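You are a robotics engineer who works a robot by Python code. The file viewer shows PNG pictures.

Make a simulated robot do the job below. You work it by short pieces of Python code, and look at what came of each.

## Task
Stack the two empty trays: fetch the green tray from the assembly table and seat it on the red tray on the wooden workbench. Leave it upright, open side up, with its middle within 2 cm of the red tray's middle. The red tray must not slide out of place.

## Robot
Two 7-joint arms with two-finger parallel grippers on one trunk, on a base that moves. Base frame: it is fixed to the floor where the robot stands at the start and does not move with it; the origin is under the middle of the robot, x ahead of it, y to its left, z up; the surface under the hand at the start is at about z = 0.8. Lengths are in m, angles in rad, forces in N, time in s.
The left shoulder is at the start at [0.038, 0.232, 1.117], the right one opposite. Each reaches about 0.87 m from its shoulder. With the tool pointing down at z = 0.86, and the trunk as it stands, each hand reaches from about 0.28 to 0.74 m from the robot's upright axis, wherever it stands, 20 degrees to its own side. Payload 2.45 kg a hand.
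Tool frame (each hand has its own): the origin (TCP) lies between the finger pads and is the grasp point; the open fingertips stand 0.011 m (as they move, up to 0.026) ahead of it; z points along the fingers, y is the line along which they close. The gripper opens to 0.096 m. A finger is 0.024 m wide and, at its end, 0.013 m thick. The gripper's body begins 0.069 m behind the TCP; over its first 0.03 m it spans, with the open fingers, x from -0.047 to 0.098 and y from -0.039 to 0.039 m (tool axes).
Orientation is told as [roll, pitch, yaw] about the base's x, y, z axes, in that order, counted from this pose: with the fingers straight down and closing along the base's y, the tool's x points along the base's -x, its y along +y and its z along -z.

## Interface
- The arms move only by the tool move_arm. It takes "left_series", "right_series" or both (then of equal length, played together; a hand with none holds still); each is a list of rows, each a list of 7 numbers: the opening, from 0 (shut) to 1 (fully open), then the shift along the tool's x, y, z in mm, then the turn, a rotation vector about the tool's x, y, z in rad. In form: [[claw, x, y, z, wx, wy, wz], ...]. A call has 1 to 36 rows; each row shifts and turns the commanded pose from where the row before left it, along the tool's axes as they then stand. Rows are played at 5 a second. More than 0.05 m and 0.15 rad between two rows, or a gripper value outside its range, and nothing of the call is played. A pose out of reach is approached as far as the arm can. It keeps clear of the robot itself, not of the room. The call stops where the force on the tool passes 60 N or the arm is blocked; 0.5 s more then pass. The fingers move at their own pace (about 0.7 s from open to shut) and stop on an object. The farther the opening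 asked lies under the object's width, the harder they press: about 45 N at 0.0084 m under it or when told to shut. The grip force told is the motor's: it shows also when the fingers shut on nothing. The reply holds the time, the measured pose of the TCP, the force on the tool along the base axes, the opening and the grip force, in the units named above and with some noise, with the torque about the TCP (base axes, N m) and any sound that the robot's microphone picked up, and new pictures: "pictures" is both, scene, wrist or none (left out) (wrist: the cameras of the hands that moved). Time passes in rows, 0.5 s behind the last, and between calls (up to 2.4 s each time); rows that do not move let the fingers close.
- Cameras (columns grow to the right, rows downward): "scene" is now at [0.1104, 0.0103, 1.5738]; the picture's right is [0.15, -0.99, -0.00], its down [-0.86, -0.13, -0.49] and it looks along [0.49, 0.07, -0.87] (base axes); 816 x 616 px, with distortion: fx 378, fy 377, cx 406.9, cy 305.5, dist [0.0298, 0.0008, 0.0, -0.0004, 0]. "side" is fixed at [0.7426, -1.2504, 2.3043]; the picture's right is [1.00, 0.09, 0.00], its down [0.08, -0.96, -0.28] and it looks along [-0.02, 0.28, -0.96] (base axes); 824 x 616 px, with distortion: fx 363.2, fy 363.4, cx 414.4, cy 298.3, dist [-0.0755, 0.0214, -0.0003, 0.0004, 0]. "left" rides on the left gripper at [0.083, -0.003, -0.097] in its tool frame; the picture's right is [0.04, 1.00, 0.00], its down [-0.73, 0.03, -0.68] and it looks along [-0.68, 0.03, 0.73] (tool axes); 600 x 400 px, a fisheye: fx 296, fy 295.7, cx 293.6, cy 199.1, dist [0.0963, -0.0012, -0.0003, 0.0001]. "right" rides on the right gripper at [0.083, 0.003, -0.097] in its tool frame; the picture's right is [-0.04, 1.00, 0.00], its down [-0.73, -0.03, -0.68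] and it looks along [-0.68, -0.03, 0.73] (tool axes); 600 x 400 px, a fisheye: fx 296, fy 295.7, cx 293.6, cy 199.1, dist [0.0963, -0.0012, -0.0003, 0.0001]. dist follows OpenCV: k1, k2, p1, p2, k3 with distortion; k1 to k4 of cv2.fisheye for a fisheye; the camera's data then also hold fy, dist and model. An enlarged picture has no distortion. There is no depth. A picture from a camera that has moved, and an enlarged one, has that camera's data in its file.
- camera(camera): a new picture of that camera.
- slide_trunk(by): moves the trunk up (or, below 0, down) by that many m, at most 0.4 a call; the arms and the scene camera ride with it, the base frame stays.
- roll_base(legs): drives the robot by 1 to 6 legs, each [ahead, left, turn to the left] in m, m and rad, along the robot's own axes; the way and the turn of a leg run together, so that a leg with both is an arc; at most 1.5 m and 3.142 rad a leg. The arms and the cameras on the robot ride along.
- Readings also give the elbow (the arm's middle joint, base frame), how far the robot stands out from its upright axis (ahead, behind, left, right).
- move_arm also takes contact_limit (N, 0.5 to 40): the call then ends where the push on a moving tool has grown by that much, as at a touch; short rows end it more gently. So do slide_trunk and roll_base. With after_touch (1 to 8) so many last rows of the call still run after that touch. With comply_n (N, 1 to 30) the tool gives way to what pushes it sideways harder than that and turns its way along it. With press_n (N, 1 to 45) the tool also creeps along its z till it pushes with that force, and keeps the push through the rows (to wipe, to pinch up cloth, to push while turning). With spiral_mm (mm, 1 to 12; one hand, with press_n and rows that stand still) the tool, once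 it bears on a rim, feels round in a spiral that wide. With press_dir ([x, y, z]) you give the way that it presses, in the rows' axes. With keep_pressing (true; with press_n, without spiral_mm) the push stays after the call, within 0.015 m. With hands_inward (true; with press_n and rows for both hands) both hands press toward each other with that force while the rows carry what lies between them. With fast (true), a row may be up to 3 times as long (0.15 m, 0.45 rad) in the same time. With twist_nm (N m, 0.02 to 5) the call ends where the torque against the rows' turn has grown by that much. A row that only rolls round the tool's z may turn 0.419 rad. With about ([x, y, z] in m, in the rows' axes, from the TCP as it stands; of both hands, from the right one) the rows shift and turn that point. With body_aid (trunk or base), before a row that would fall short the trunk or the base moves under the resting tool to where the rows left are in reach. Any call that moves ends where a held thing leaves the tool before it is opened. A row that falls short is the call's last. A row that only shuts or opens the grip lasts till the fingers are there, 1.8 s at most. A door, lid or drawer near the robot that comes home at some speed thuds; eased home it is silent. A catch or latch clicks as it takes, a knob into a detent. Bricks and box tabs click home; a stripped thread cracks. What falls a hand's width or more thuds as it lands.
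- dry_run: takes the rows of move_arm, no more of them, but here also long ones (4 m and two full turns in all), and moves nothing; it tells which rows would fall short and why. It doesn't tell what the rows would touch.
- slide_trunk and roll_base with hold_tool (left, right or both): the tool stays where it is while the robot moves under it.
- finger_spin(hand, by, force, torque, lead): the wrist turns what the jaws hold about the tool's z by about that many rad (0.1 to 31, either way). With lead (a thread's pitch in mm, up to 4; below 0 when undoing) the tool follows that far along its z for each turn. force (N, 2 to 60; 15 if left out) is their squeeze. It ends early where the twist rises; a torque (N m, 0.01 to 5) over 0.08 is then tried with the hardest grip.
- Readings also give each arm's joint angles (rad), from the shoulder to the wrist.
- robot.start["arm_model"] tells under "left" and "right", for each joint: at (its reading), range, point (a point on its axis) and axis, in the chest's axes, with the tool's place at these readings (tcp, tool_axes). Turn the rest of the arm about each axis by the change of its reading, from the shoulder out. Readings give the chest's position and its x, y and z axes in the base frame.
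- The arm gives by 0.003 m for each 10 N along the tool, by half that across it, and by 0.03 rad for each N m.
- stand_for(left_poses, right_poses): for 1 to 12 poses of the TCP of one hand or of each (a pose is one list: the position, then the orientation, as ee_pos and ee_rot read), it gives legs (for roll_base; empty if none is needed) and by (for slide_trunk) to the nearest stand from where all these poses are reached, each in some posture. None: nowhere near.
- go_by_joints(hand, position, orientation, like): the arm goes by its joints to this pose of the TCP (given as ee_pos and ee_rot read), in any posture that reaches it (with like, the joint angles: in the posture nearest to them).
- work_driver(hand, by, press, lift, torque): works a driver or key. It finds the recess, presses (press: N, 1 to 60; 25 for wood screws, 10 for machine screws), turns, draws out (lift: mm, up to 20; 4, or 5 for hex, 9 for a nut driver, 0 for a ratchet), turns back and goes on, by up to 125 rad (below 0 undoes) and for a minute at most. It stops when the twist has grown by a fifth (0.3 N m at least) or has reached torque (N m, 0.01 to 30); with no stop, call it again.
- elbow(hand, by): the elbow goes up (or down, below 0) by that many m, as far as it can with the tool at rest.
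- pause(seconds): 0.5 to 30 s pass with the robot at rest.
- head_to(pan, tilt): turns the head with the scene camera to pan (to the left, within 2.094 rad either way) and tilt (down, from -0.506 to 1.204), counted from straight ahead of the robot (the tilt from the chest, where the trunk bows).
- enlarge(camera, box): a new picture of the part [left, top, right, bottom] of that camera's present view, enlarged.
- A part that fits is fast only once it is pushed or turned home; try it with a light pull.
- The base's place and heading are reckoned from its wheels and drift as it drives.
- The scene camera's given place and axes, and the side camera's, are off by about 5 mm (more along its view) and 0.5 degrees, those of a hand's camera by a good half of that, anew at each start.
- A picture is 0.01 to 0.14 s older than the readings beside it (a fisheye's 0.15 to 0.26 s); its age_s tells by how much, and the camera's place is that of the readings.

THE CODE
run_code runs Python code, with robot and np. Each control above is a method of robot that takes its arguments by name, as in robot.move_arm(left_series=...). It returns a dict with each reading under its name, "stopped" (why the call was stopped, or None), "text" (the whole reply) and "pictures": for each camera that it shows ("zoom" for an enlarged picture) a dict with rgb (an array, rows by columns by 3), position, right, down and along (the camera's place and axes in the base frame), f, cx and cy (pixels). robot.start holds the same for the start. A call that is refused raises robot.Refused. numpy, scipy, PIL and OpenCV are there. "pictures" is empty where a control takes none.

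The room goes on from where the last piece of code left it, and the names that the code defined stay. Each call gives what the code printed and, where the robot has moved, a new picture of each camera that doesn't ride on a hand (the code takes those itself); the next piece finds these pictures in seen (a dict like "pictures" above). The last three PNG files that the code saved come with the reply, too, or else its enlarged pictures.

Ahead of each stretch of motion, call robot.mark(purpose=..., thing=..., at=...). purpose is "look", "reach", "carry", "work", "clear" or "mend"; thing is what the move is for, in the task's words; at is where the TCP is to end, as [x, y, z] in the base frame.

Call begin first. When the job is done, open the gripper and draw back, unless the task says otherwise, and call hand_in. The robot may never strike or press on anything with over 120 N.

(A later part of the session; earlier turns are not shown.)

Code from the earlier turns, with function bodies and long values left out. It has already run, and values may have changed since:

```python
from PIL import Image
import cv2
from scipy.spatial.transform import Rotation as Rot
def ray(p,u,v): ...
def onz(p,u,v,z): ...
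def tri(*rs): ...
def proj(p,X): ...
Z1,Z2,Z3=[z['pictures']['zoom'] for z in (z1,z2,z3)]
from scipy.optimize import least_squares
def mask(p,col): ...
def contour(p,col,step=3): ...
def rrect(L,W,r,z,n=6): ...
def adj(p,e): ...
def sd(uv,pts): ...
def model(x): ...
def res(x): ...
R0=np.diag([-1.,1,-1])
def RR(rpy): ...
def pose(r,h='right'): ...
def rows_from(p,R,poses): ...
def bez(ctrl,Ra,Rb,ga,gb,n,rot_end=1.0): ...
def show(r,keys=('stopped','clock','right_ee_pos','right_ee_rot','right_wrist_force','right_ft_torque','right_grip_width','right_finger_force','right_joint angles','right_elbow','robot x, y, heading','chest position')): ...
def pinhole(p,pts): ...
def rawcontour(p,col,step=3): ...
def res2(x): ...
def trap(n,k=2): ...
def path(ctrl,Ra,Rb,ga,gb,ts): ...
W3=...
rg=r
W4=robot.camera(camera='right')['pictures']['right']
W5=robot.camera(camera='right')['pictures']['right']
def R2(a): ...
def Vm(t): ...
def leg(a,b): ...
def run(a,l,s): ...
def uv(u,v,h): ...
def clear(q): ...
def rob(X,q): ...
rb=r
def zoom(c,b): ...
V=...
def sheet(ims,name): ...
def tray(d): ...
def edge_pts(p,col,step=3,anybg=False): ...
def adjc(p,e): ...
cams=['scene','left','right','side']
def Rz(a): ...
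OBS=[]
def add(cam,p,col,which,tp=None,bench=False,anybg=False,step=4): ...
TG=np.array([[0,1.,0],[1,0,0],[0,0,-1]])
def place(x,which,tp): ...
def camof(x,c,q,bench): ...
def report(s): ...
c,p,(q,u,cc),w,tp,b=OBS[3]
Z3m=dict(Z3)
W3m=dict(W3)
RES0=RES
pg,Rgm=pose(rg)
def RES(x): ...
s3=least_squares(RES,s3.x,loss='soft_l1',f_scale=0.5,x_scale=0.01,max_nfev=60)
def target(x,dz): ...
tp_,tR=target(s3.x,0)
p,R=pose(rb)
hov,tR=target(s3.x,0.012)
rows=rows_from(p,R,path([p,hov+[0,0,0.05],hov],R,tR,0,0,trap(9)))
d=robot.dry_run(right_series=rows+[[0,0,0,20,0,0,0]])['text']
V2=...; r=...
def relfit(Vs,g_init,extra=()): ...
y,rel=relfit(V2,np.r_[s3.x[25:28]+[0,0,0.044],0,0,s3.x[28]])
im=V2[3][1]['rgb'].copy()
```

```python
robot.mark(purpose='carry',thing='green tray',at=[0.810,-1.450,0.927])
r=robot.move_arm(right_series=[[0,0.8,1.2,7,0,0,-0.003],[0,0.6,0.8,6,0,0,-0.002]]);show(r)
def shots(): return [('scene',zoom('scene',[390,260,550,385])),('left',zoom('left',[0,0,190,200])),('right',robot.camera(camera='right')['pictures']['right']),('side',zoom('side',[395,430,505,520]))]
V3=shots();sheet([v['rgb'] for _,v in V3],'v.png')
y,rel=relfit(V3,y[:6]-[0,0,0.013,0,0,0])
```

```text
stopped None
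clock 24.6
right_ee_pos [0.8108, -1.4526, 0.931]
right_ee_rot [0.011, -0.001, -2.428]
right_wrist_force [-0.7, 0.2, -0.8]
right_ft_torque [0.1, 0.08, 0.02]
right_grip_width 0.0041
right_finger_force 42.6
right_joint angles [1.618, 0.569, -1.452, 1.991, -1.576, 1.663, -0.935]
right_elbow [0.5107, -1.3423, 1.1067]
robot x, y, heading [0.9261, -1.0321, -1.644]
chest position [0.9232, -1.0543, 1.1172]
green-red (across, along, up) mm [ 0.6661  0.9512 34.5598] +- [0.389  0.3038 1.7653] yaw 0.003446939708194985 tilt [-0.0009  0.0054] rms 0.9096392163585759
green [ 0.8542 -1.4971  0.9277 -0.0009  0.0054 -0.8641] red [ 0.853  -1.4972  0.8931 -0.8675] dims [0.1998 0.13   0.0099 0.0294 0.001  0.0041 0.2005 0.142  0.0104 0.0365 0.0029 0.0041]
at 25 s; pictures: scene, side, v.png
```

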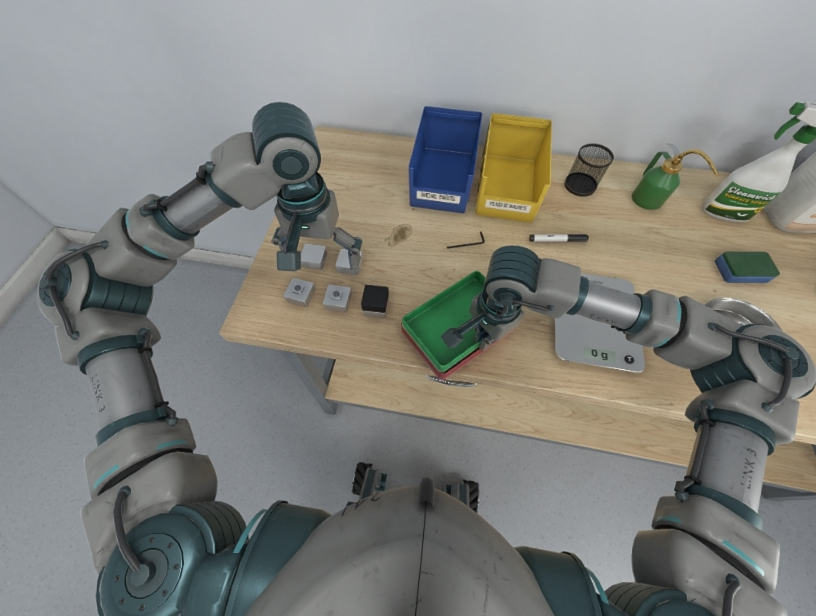

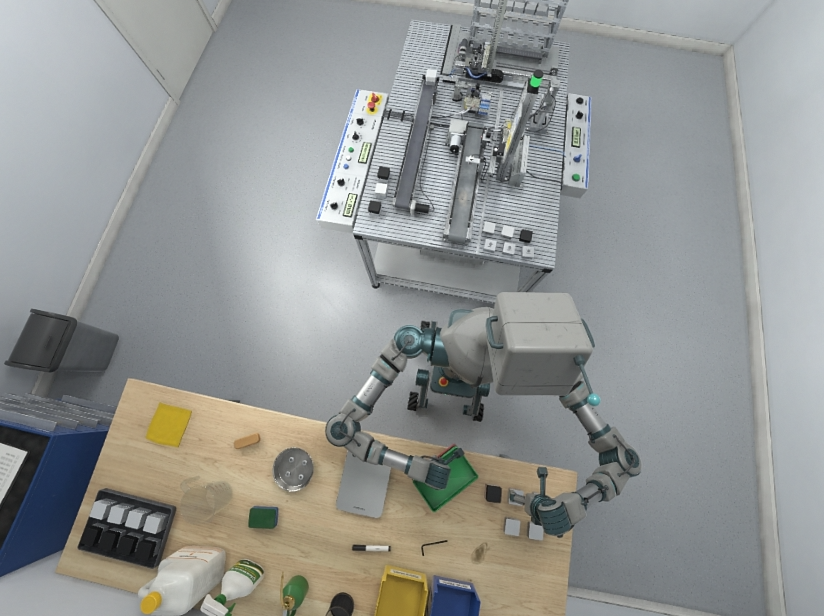

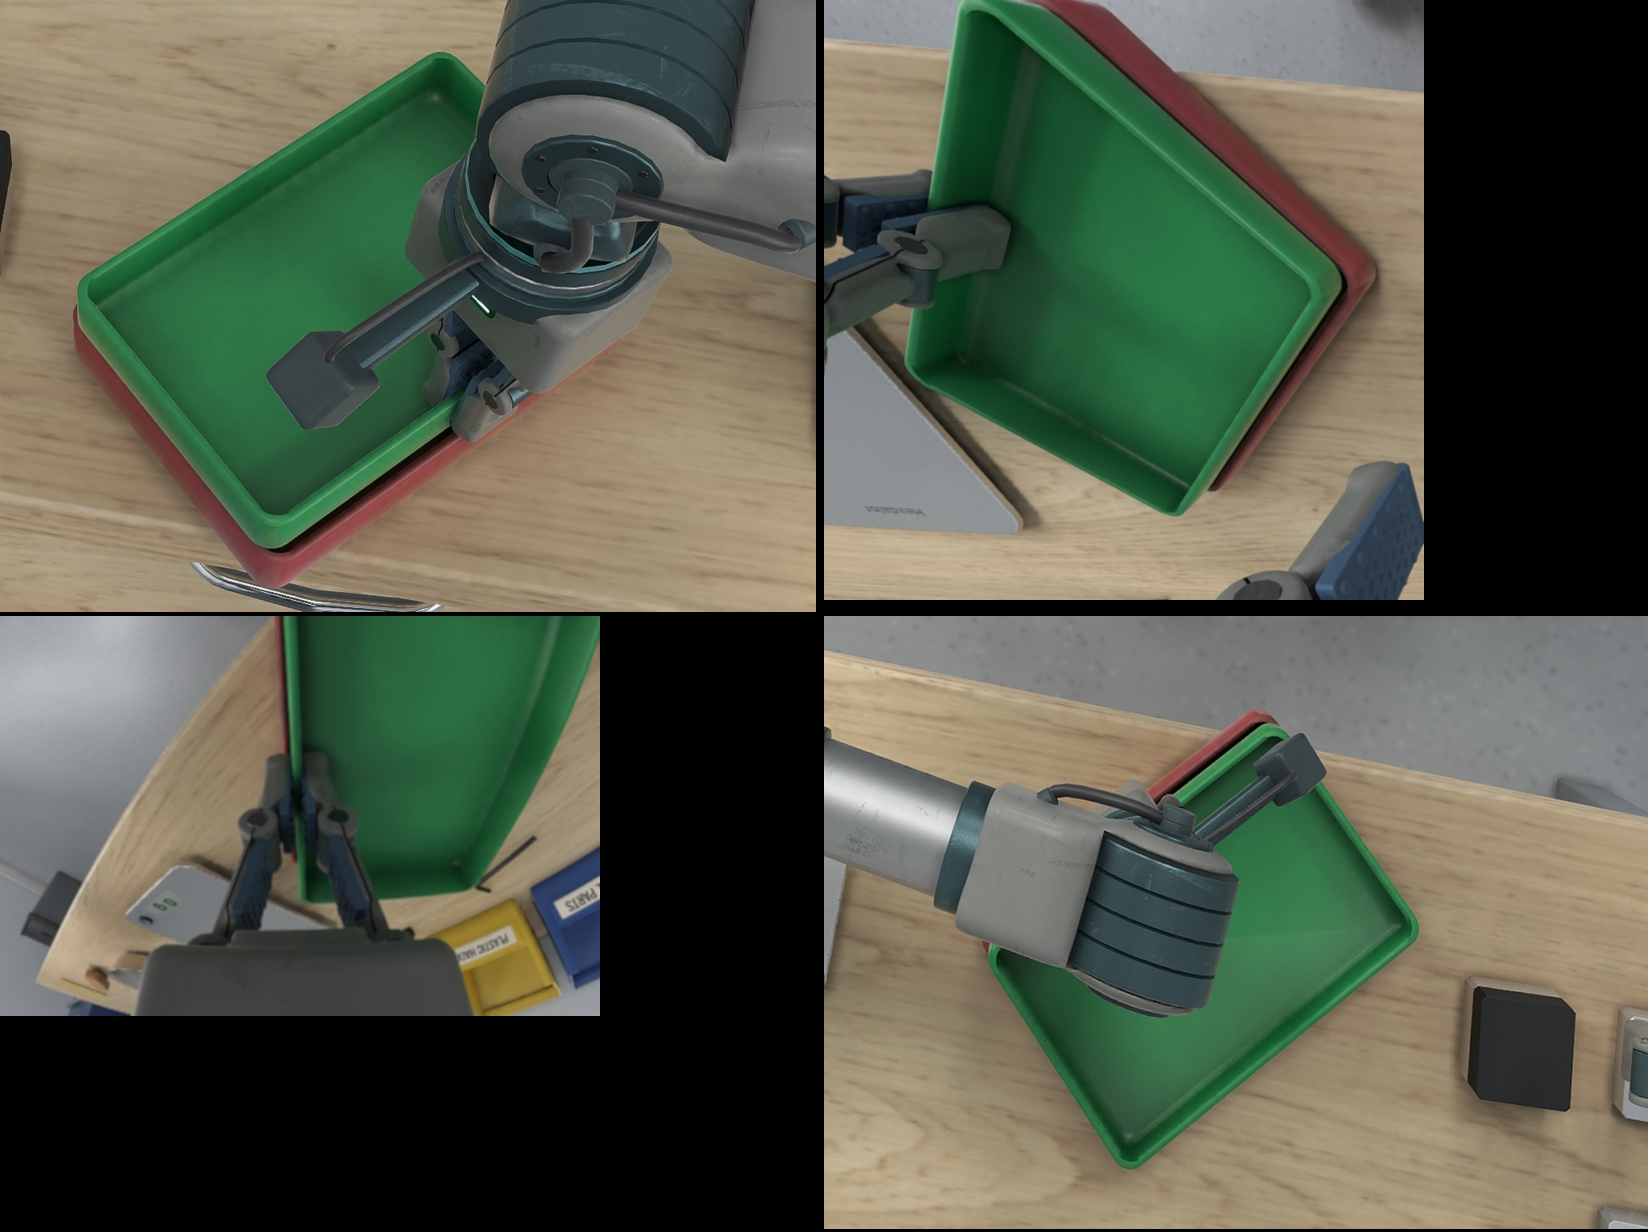

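```python
robot.mark(purpose='carry',thing='green tray',at=[0.810,-1.452,0.925])
r=robot.move_arm(right_series=[[0,-0.15,-0.15,1.3,0,0,0]]*3+[[0,0,0,1.2,0,0,0]]*5,contact_limit=3);show(r)
V4=shots();sheet([v['rgb'] for _,v in V4],'v.png')
y,rel=relfit(V4,y[:6]-[0,0,0.004,0,0,0])
```

```text
stopped stopped in row 2 (right hand): the force on the tool changed by as much as was asked; the commanded pose now lies on the row's line, as far along as the tool got
clock 25.6
right_ee_pos [0.8107, -1.4513, 0.9288]
right_ee_rot [0.01, -0.003, -2.432]
right_wrist_force [-0.5, 0.5, -0.9]
right_ft_torque [0.03, 0.05, -0.04]
right_grip_width 0.0041
right_finger_force 42.9
right_joint angles [1.618, 0.571, -1.452, 1.99, -1.576, 1.663, -0.937]
right_elbow [0.507, -1.3439, 1.107]
robot x, y, heading [0.9261, -1.0321, -1.644]
chest position [0.9233, -1.0542, 1.1172]
green-red (across, along, up) mm [ 1.047  -0.0694 31.8773] +- [0.3531 0.2981 1.6026] yaw 0.004313471162983307 tilt [0.0001 0.0026] rms 0.8350197508899402
green [ 0.8535 -1.498   0.9254  0.0001  0.0026 -0.8629] red [ 0.8529 -1.4972  0.8935 -0.8672] dims [0.2001 0.1303 0.0099 0.0299 0.001  0.0041 0.2005 0.1414 0.0101 0.0356 0.0023 0.0045]
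at 26 s; pictures: scene, side, v.png
```

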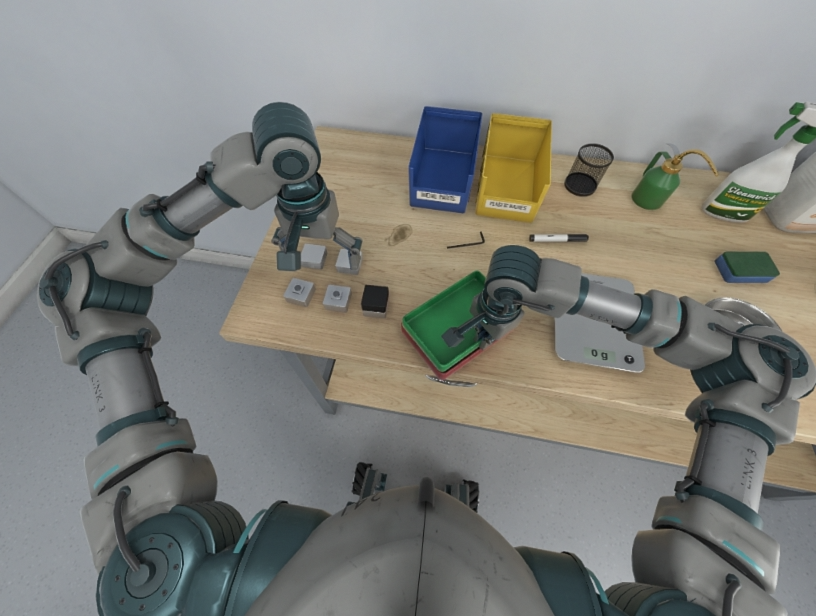

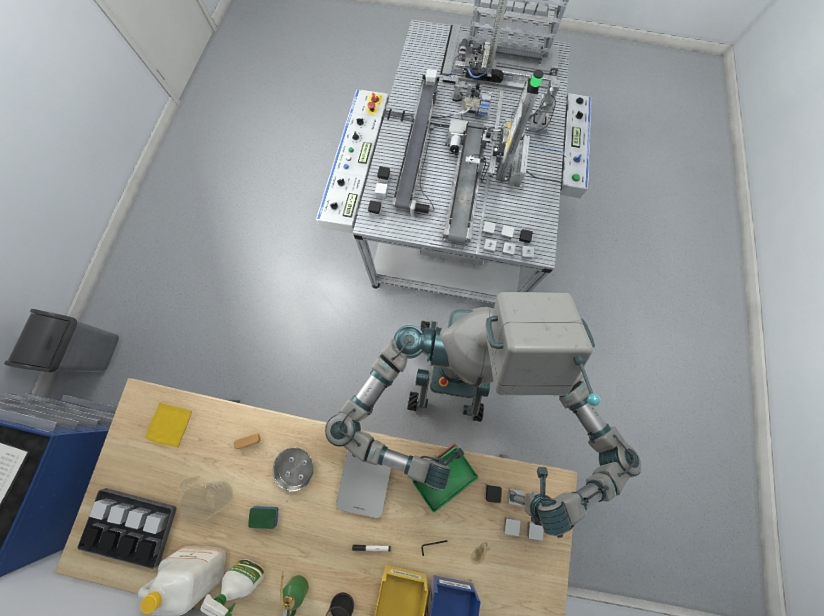

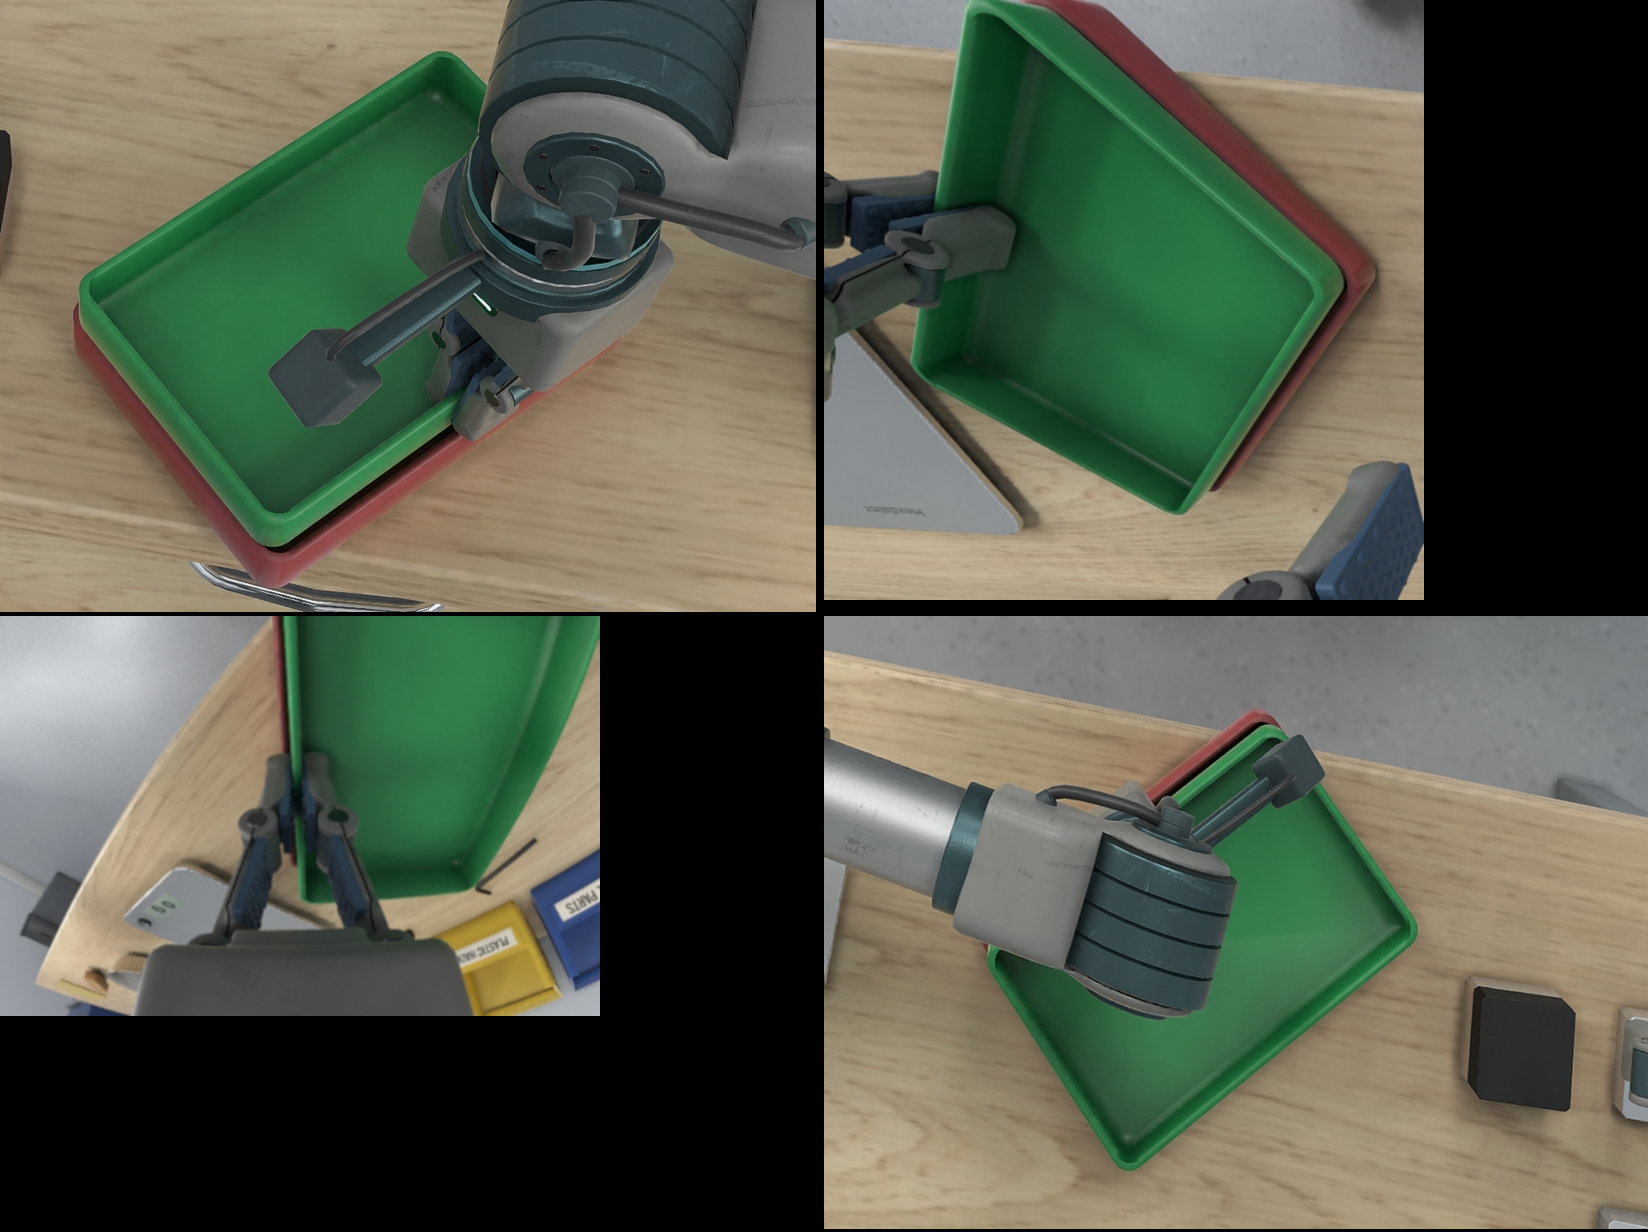

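```python
robot.mark(purpose='carry',thing='green tray',at=[0.8107,-1.4513,0.9278])
r=robot.move_arm(right_series=[[0,0,0,1.0,0,0,0],[0]*7,[0]*7]);print(r['text'])
V5=shots();sheet([v['rgb'] for _,v in V5],'v.png')
y,rel=relfit(V5,y[:6])
```

```text
clock: 26.2
left_ee_pos: [1.0994, -1.4997, 1.0845]
left_ee_rot: [-0.003, 0.0, -1.642]
left_wrist_force: [-0.1, 0.1, 0.0]
left_mean force: [0.03, -0.04, -0.14]
left_ft_torque: [0.03, -0.01, -0.03]
left_grip_width: 0.0964
left_finger_force: 0.1
left_joint angles: [1.751, 0.768, -1.152, 1.836, 1.773, -2.014, 1.126]
left_elbow: [1.3534, -1.3625, 1.1532]
right_ee_pos: [0.8125, -1.4499, 0.9294]
right_ee_rot: [0.013, -0.001, -2.431]
right_wrist_force: [-0.2, -0.6, 2.8]
right_mean force: [-0.4, -0.72, 2.74]
right_ft_torque: [0.1, 0.01, 0.02]
right_grip_width: 0.0041
right_finger_force: 42.7
right_joint angles: [1.616, 0.569, -1.45, 1.991, -1.576, 1.663, -0.934]
right_elbow: [0.5111, -1.3446, 1.1078]
right joints allow a turn about the tool's z of: [3.84, -1.92]
trunk travel left (down, up): [-0.285, 0.282]
robot x, y, heading: [0.9261, -1.0322, -1.644]
stands out: [0.507, 0.303, 0.529, 0.456]
chest position: [0.9232, -1.0541, 1.1173]
chest axes: [[-0.0716, -0.9931, -0.0933], [0.9974, -0.0719, -0.0007], [-0.0061, -0.0931, 0.9956]]
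head pan, tilt: [0.148, 1.051]
green-red (across, along, up) mm [ 1.1368  1.4562 32.0684] +- [0.355  0.2991 1.6331] yaw 0.004210422984005424 tilt [0.0006 0.001 ] rms 0.846143833171533
green [ 0.8547 -1.4972  0.9252  0.0006  0.001  -0.8631] red [ 0.8529 -1.4973  0.8932 -0.8673] dims [0.2    0.1303 0.0098 0.0298 0.0011 0.0041 0.2005 0.1414 0.0102 0.0357 0.0023 0.0045]
at 26 s; pictures: scene, side, v.png
```

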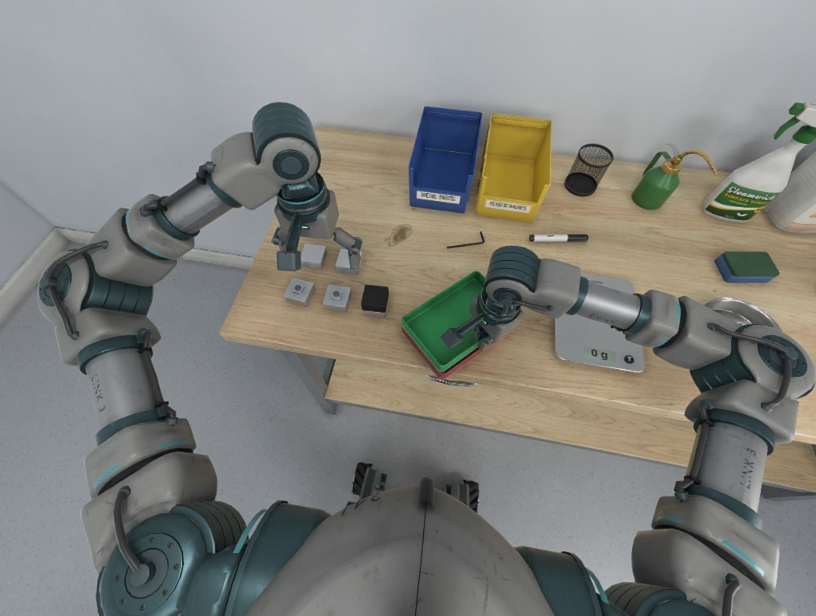

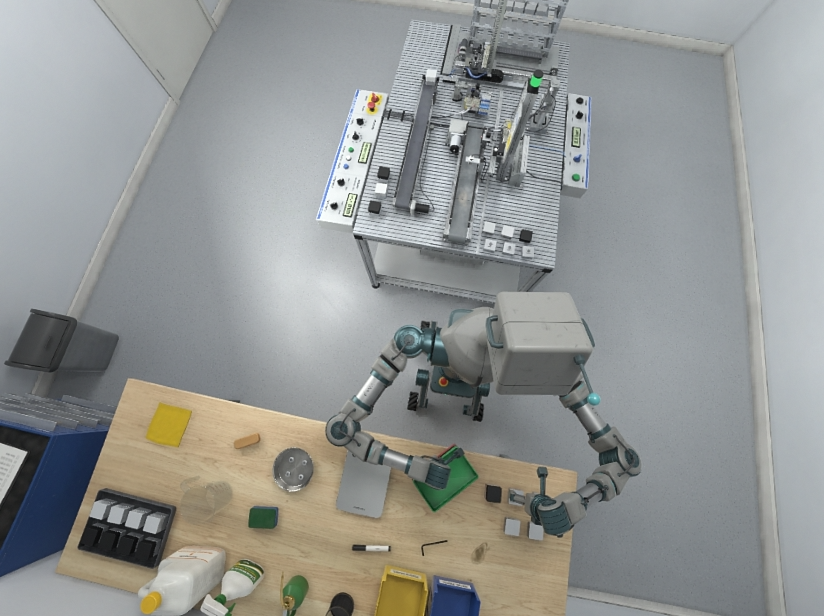

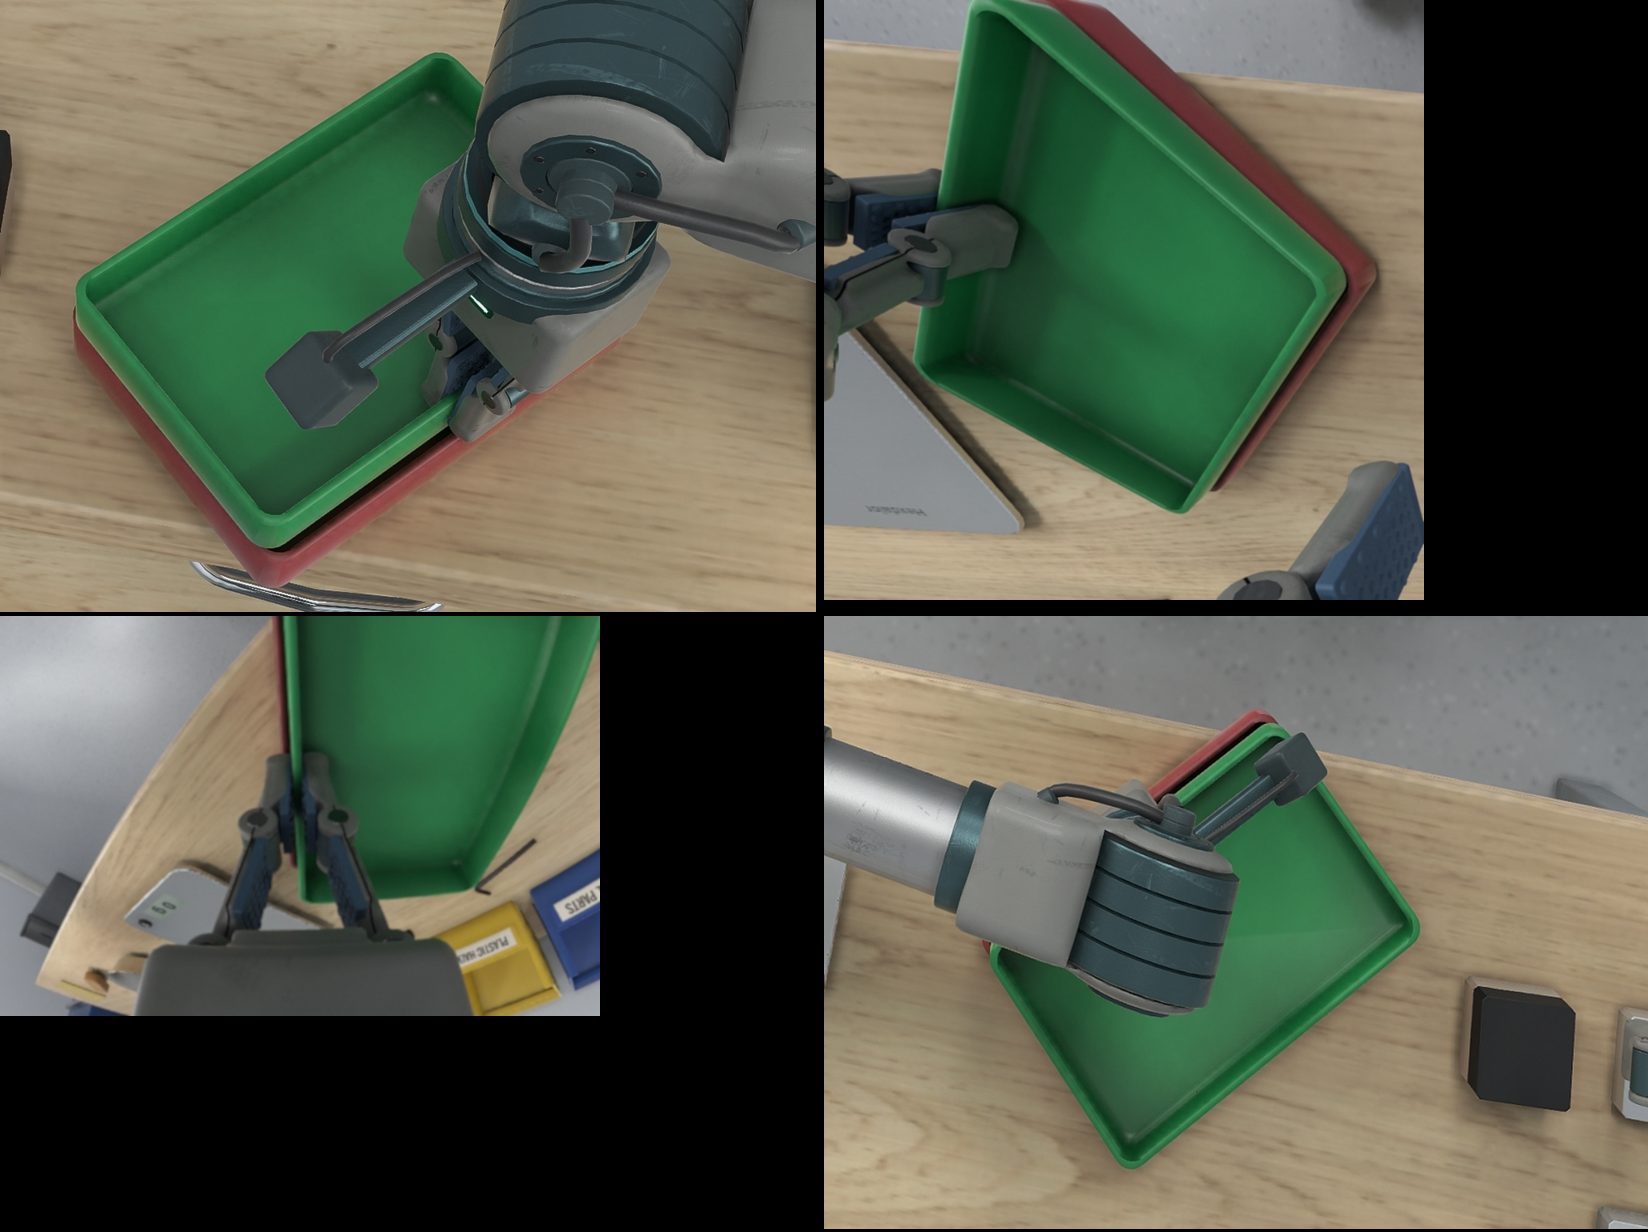

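```python
p,R=pose(r);end=np.array([0.72,-1.42,1.08])
rows=[[0.3,0,0,0,0,0,0]]+rows_from(p,R,bez([p,p+[0,0,0.07],p+[0,0,0.13],end],R,R,0.3,1.0,9))
robot.mark(purpose='clear',thing='green tray',at=list(map(float,end)))
r=robot.move_arm(right_series=rows);print(r['text'])
V6=shots();sheet([v['rgb'] for _,v in V6],'v.png')
y,rel=relfit(V6,y[:6])
im=V6[3][1]['rgb'].copy()
cv2.drawContours(im,[max(cv2.findContours(mask(Z2,'r'),cv2.RETR_EXTERNAL,cv2.CHAIN_APPROX_NONE)[0],key=cv2.contourArea)],-1,(255,255,0),1)
Image.fromarray(im).save('o.png')
```

```text
clock: 29.6
left_ee_pos: [1.0991, -1.4994, 1.0845]
left_ee_rot: [-0.003, 0.0, -1.642]
left_wrist_force: [0.9, 0.4, 0.5]
left_ft_torque: [0.0, -0.01, -0.02]
left_grip_width: 0.0964
left_finger_force: 0.1
left_joint angles: [1.749, 0.768, -1.152, 1.834, 1.772, -2.014, 1.126]
left_elbow: [1.3534, -1.3625, 1.1532]
right_ee_pos: [0.7181, -1.4197, 1.0796]
right_ee_rot: [0.018, 0.001, -2.429]
right_wrist_force: [-0.1, -0.6, -0.2]
right_ft_torque: [0.05, 0.03, -0.02]
right_grip_width: 0.0963
right_finger_force: 0.1
right_joint angles: [1.955, 0.82, -1.382, 2.032, -1.213, 1.815, -1.08]
right_elbow: [0.4426, -1.2792, 1.1929]
right joints allow a turn about the tool's z of: [4.189, -1.92]
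trunk travel left (down, up): [-0.285, 0.282]
robot x, y, heading: [0.9261, -1.0321, -1.644]
stands out: [0.507, 0.303, 0.528, 0.532]
chest position: [0.9226, -1.0539, 1.1174]
chest axes: [[-0.0716, -0.9931, -0.0932], [0.9974, -0.0719, -0.0001], [-0.0066, -0.093, 0.9956]]
head pan, tilt: [0.148, 1.051]
green-red (across, along, up) mm [ 1.4714  1.5471 31.8797] +- [0.3454 0.2961 1.4218] yaw 0.003446978223220265 tilt [0.0021 0.0011] rms 0.9310842016966666
green [ 0.855  -1.4973  0.9252  0.0021  0.0011 -0.863 ] red [ 0.8529 -1.4972  0.8933 -0.8665] dims [0.2001 0.1301 0.0097 0.0299 0.0009 0.0041 0.2005 0.1412 0.0102 0.0356 0.002  0.0046]
at 30 s; pictures: scene, side, v.png, o.png
```

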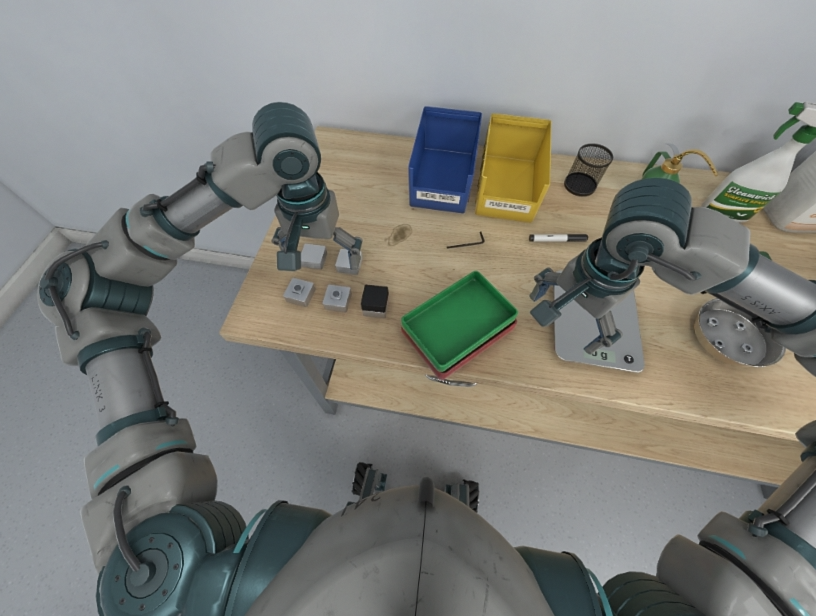

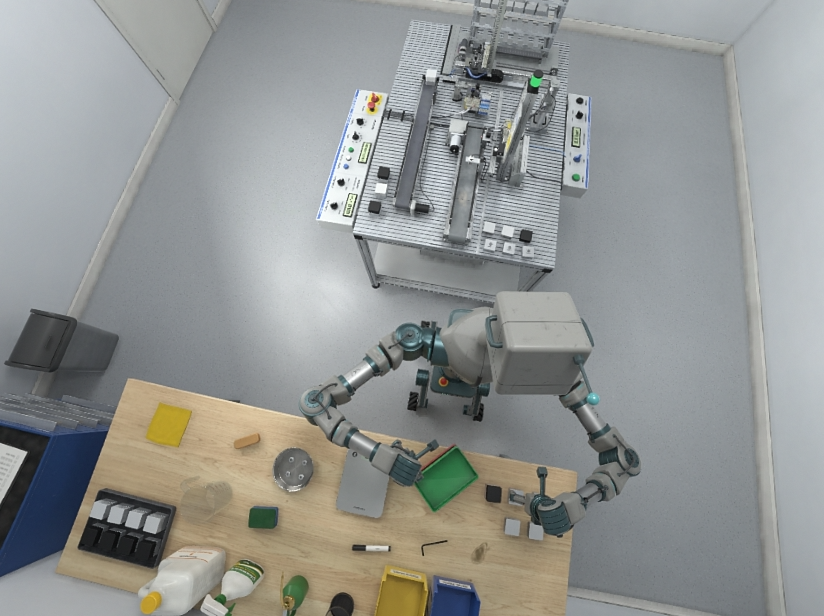

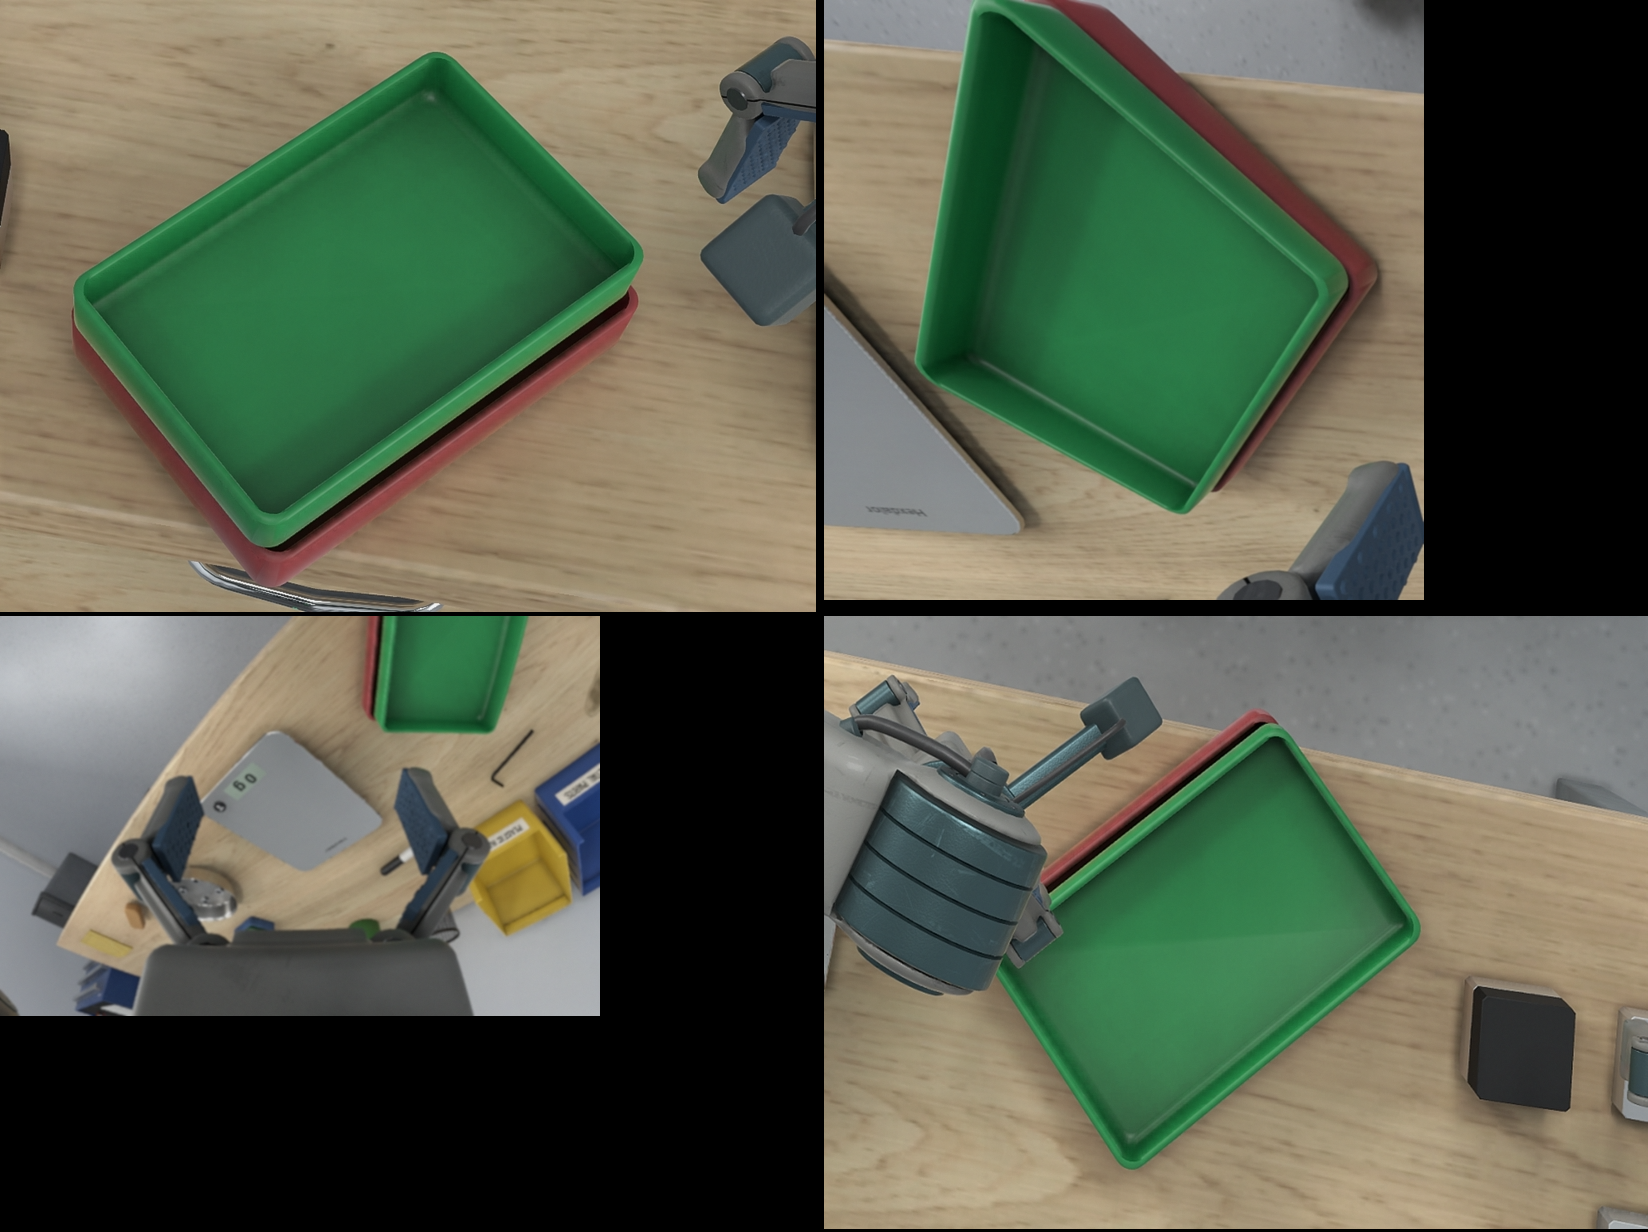

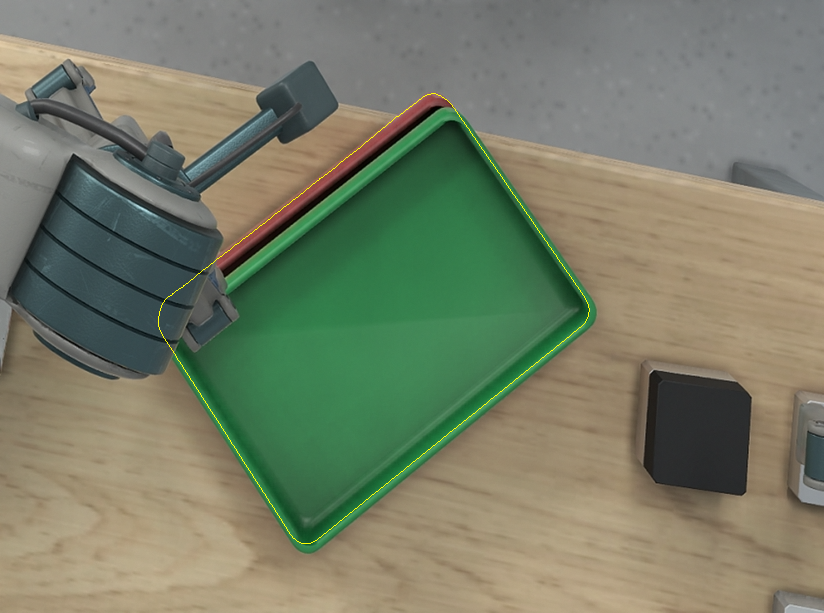

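Request:
hand_in()

```text
Handed in.
```

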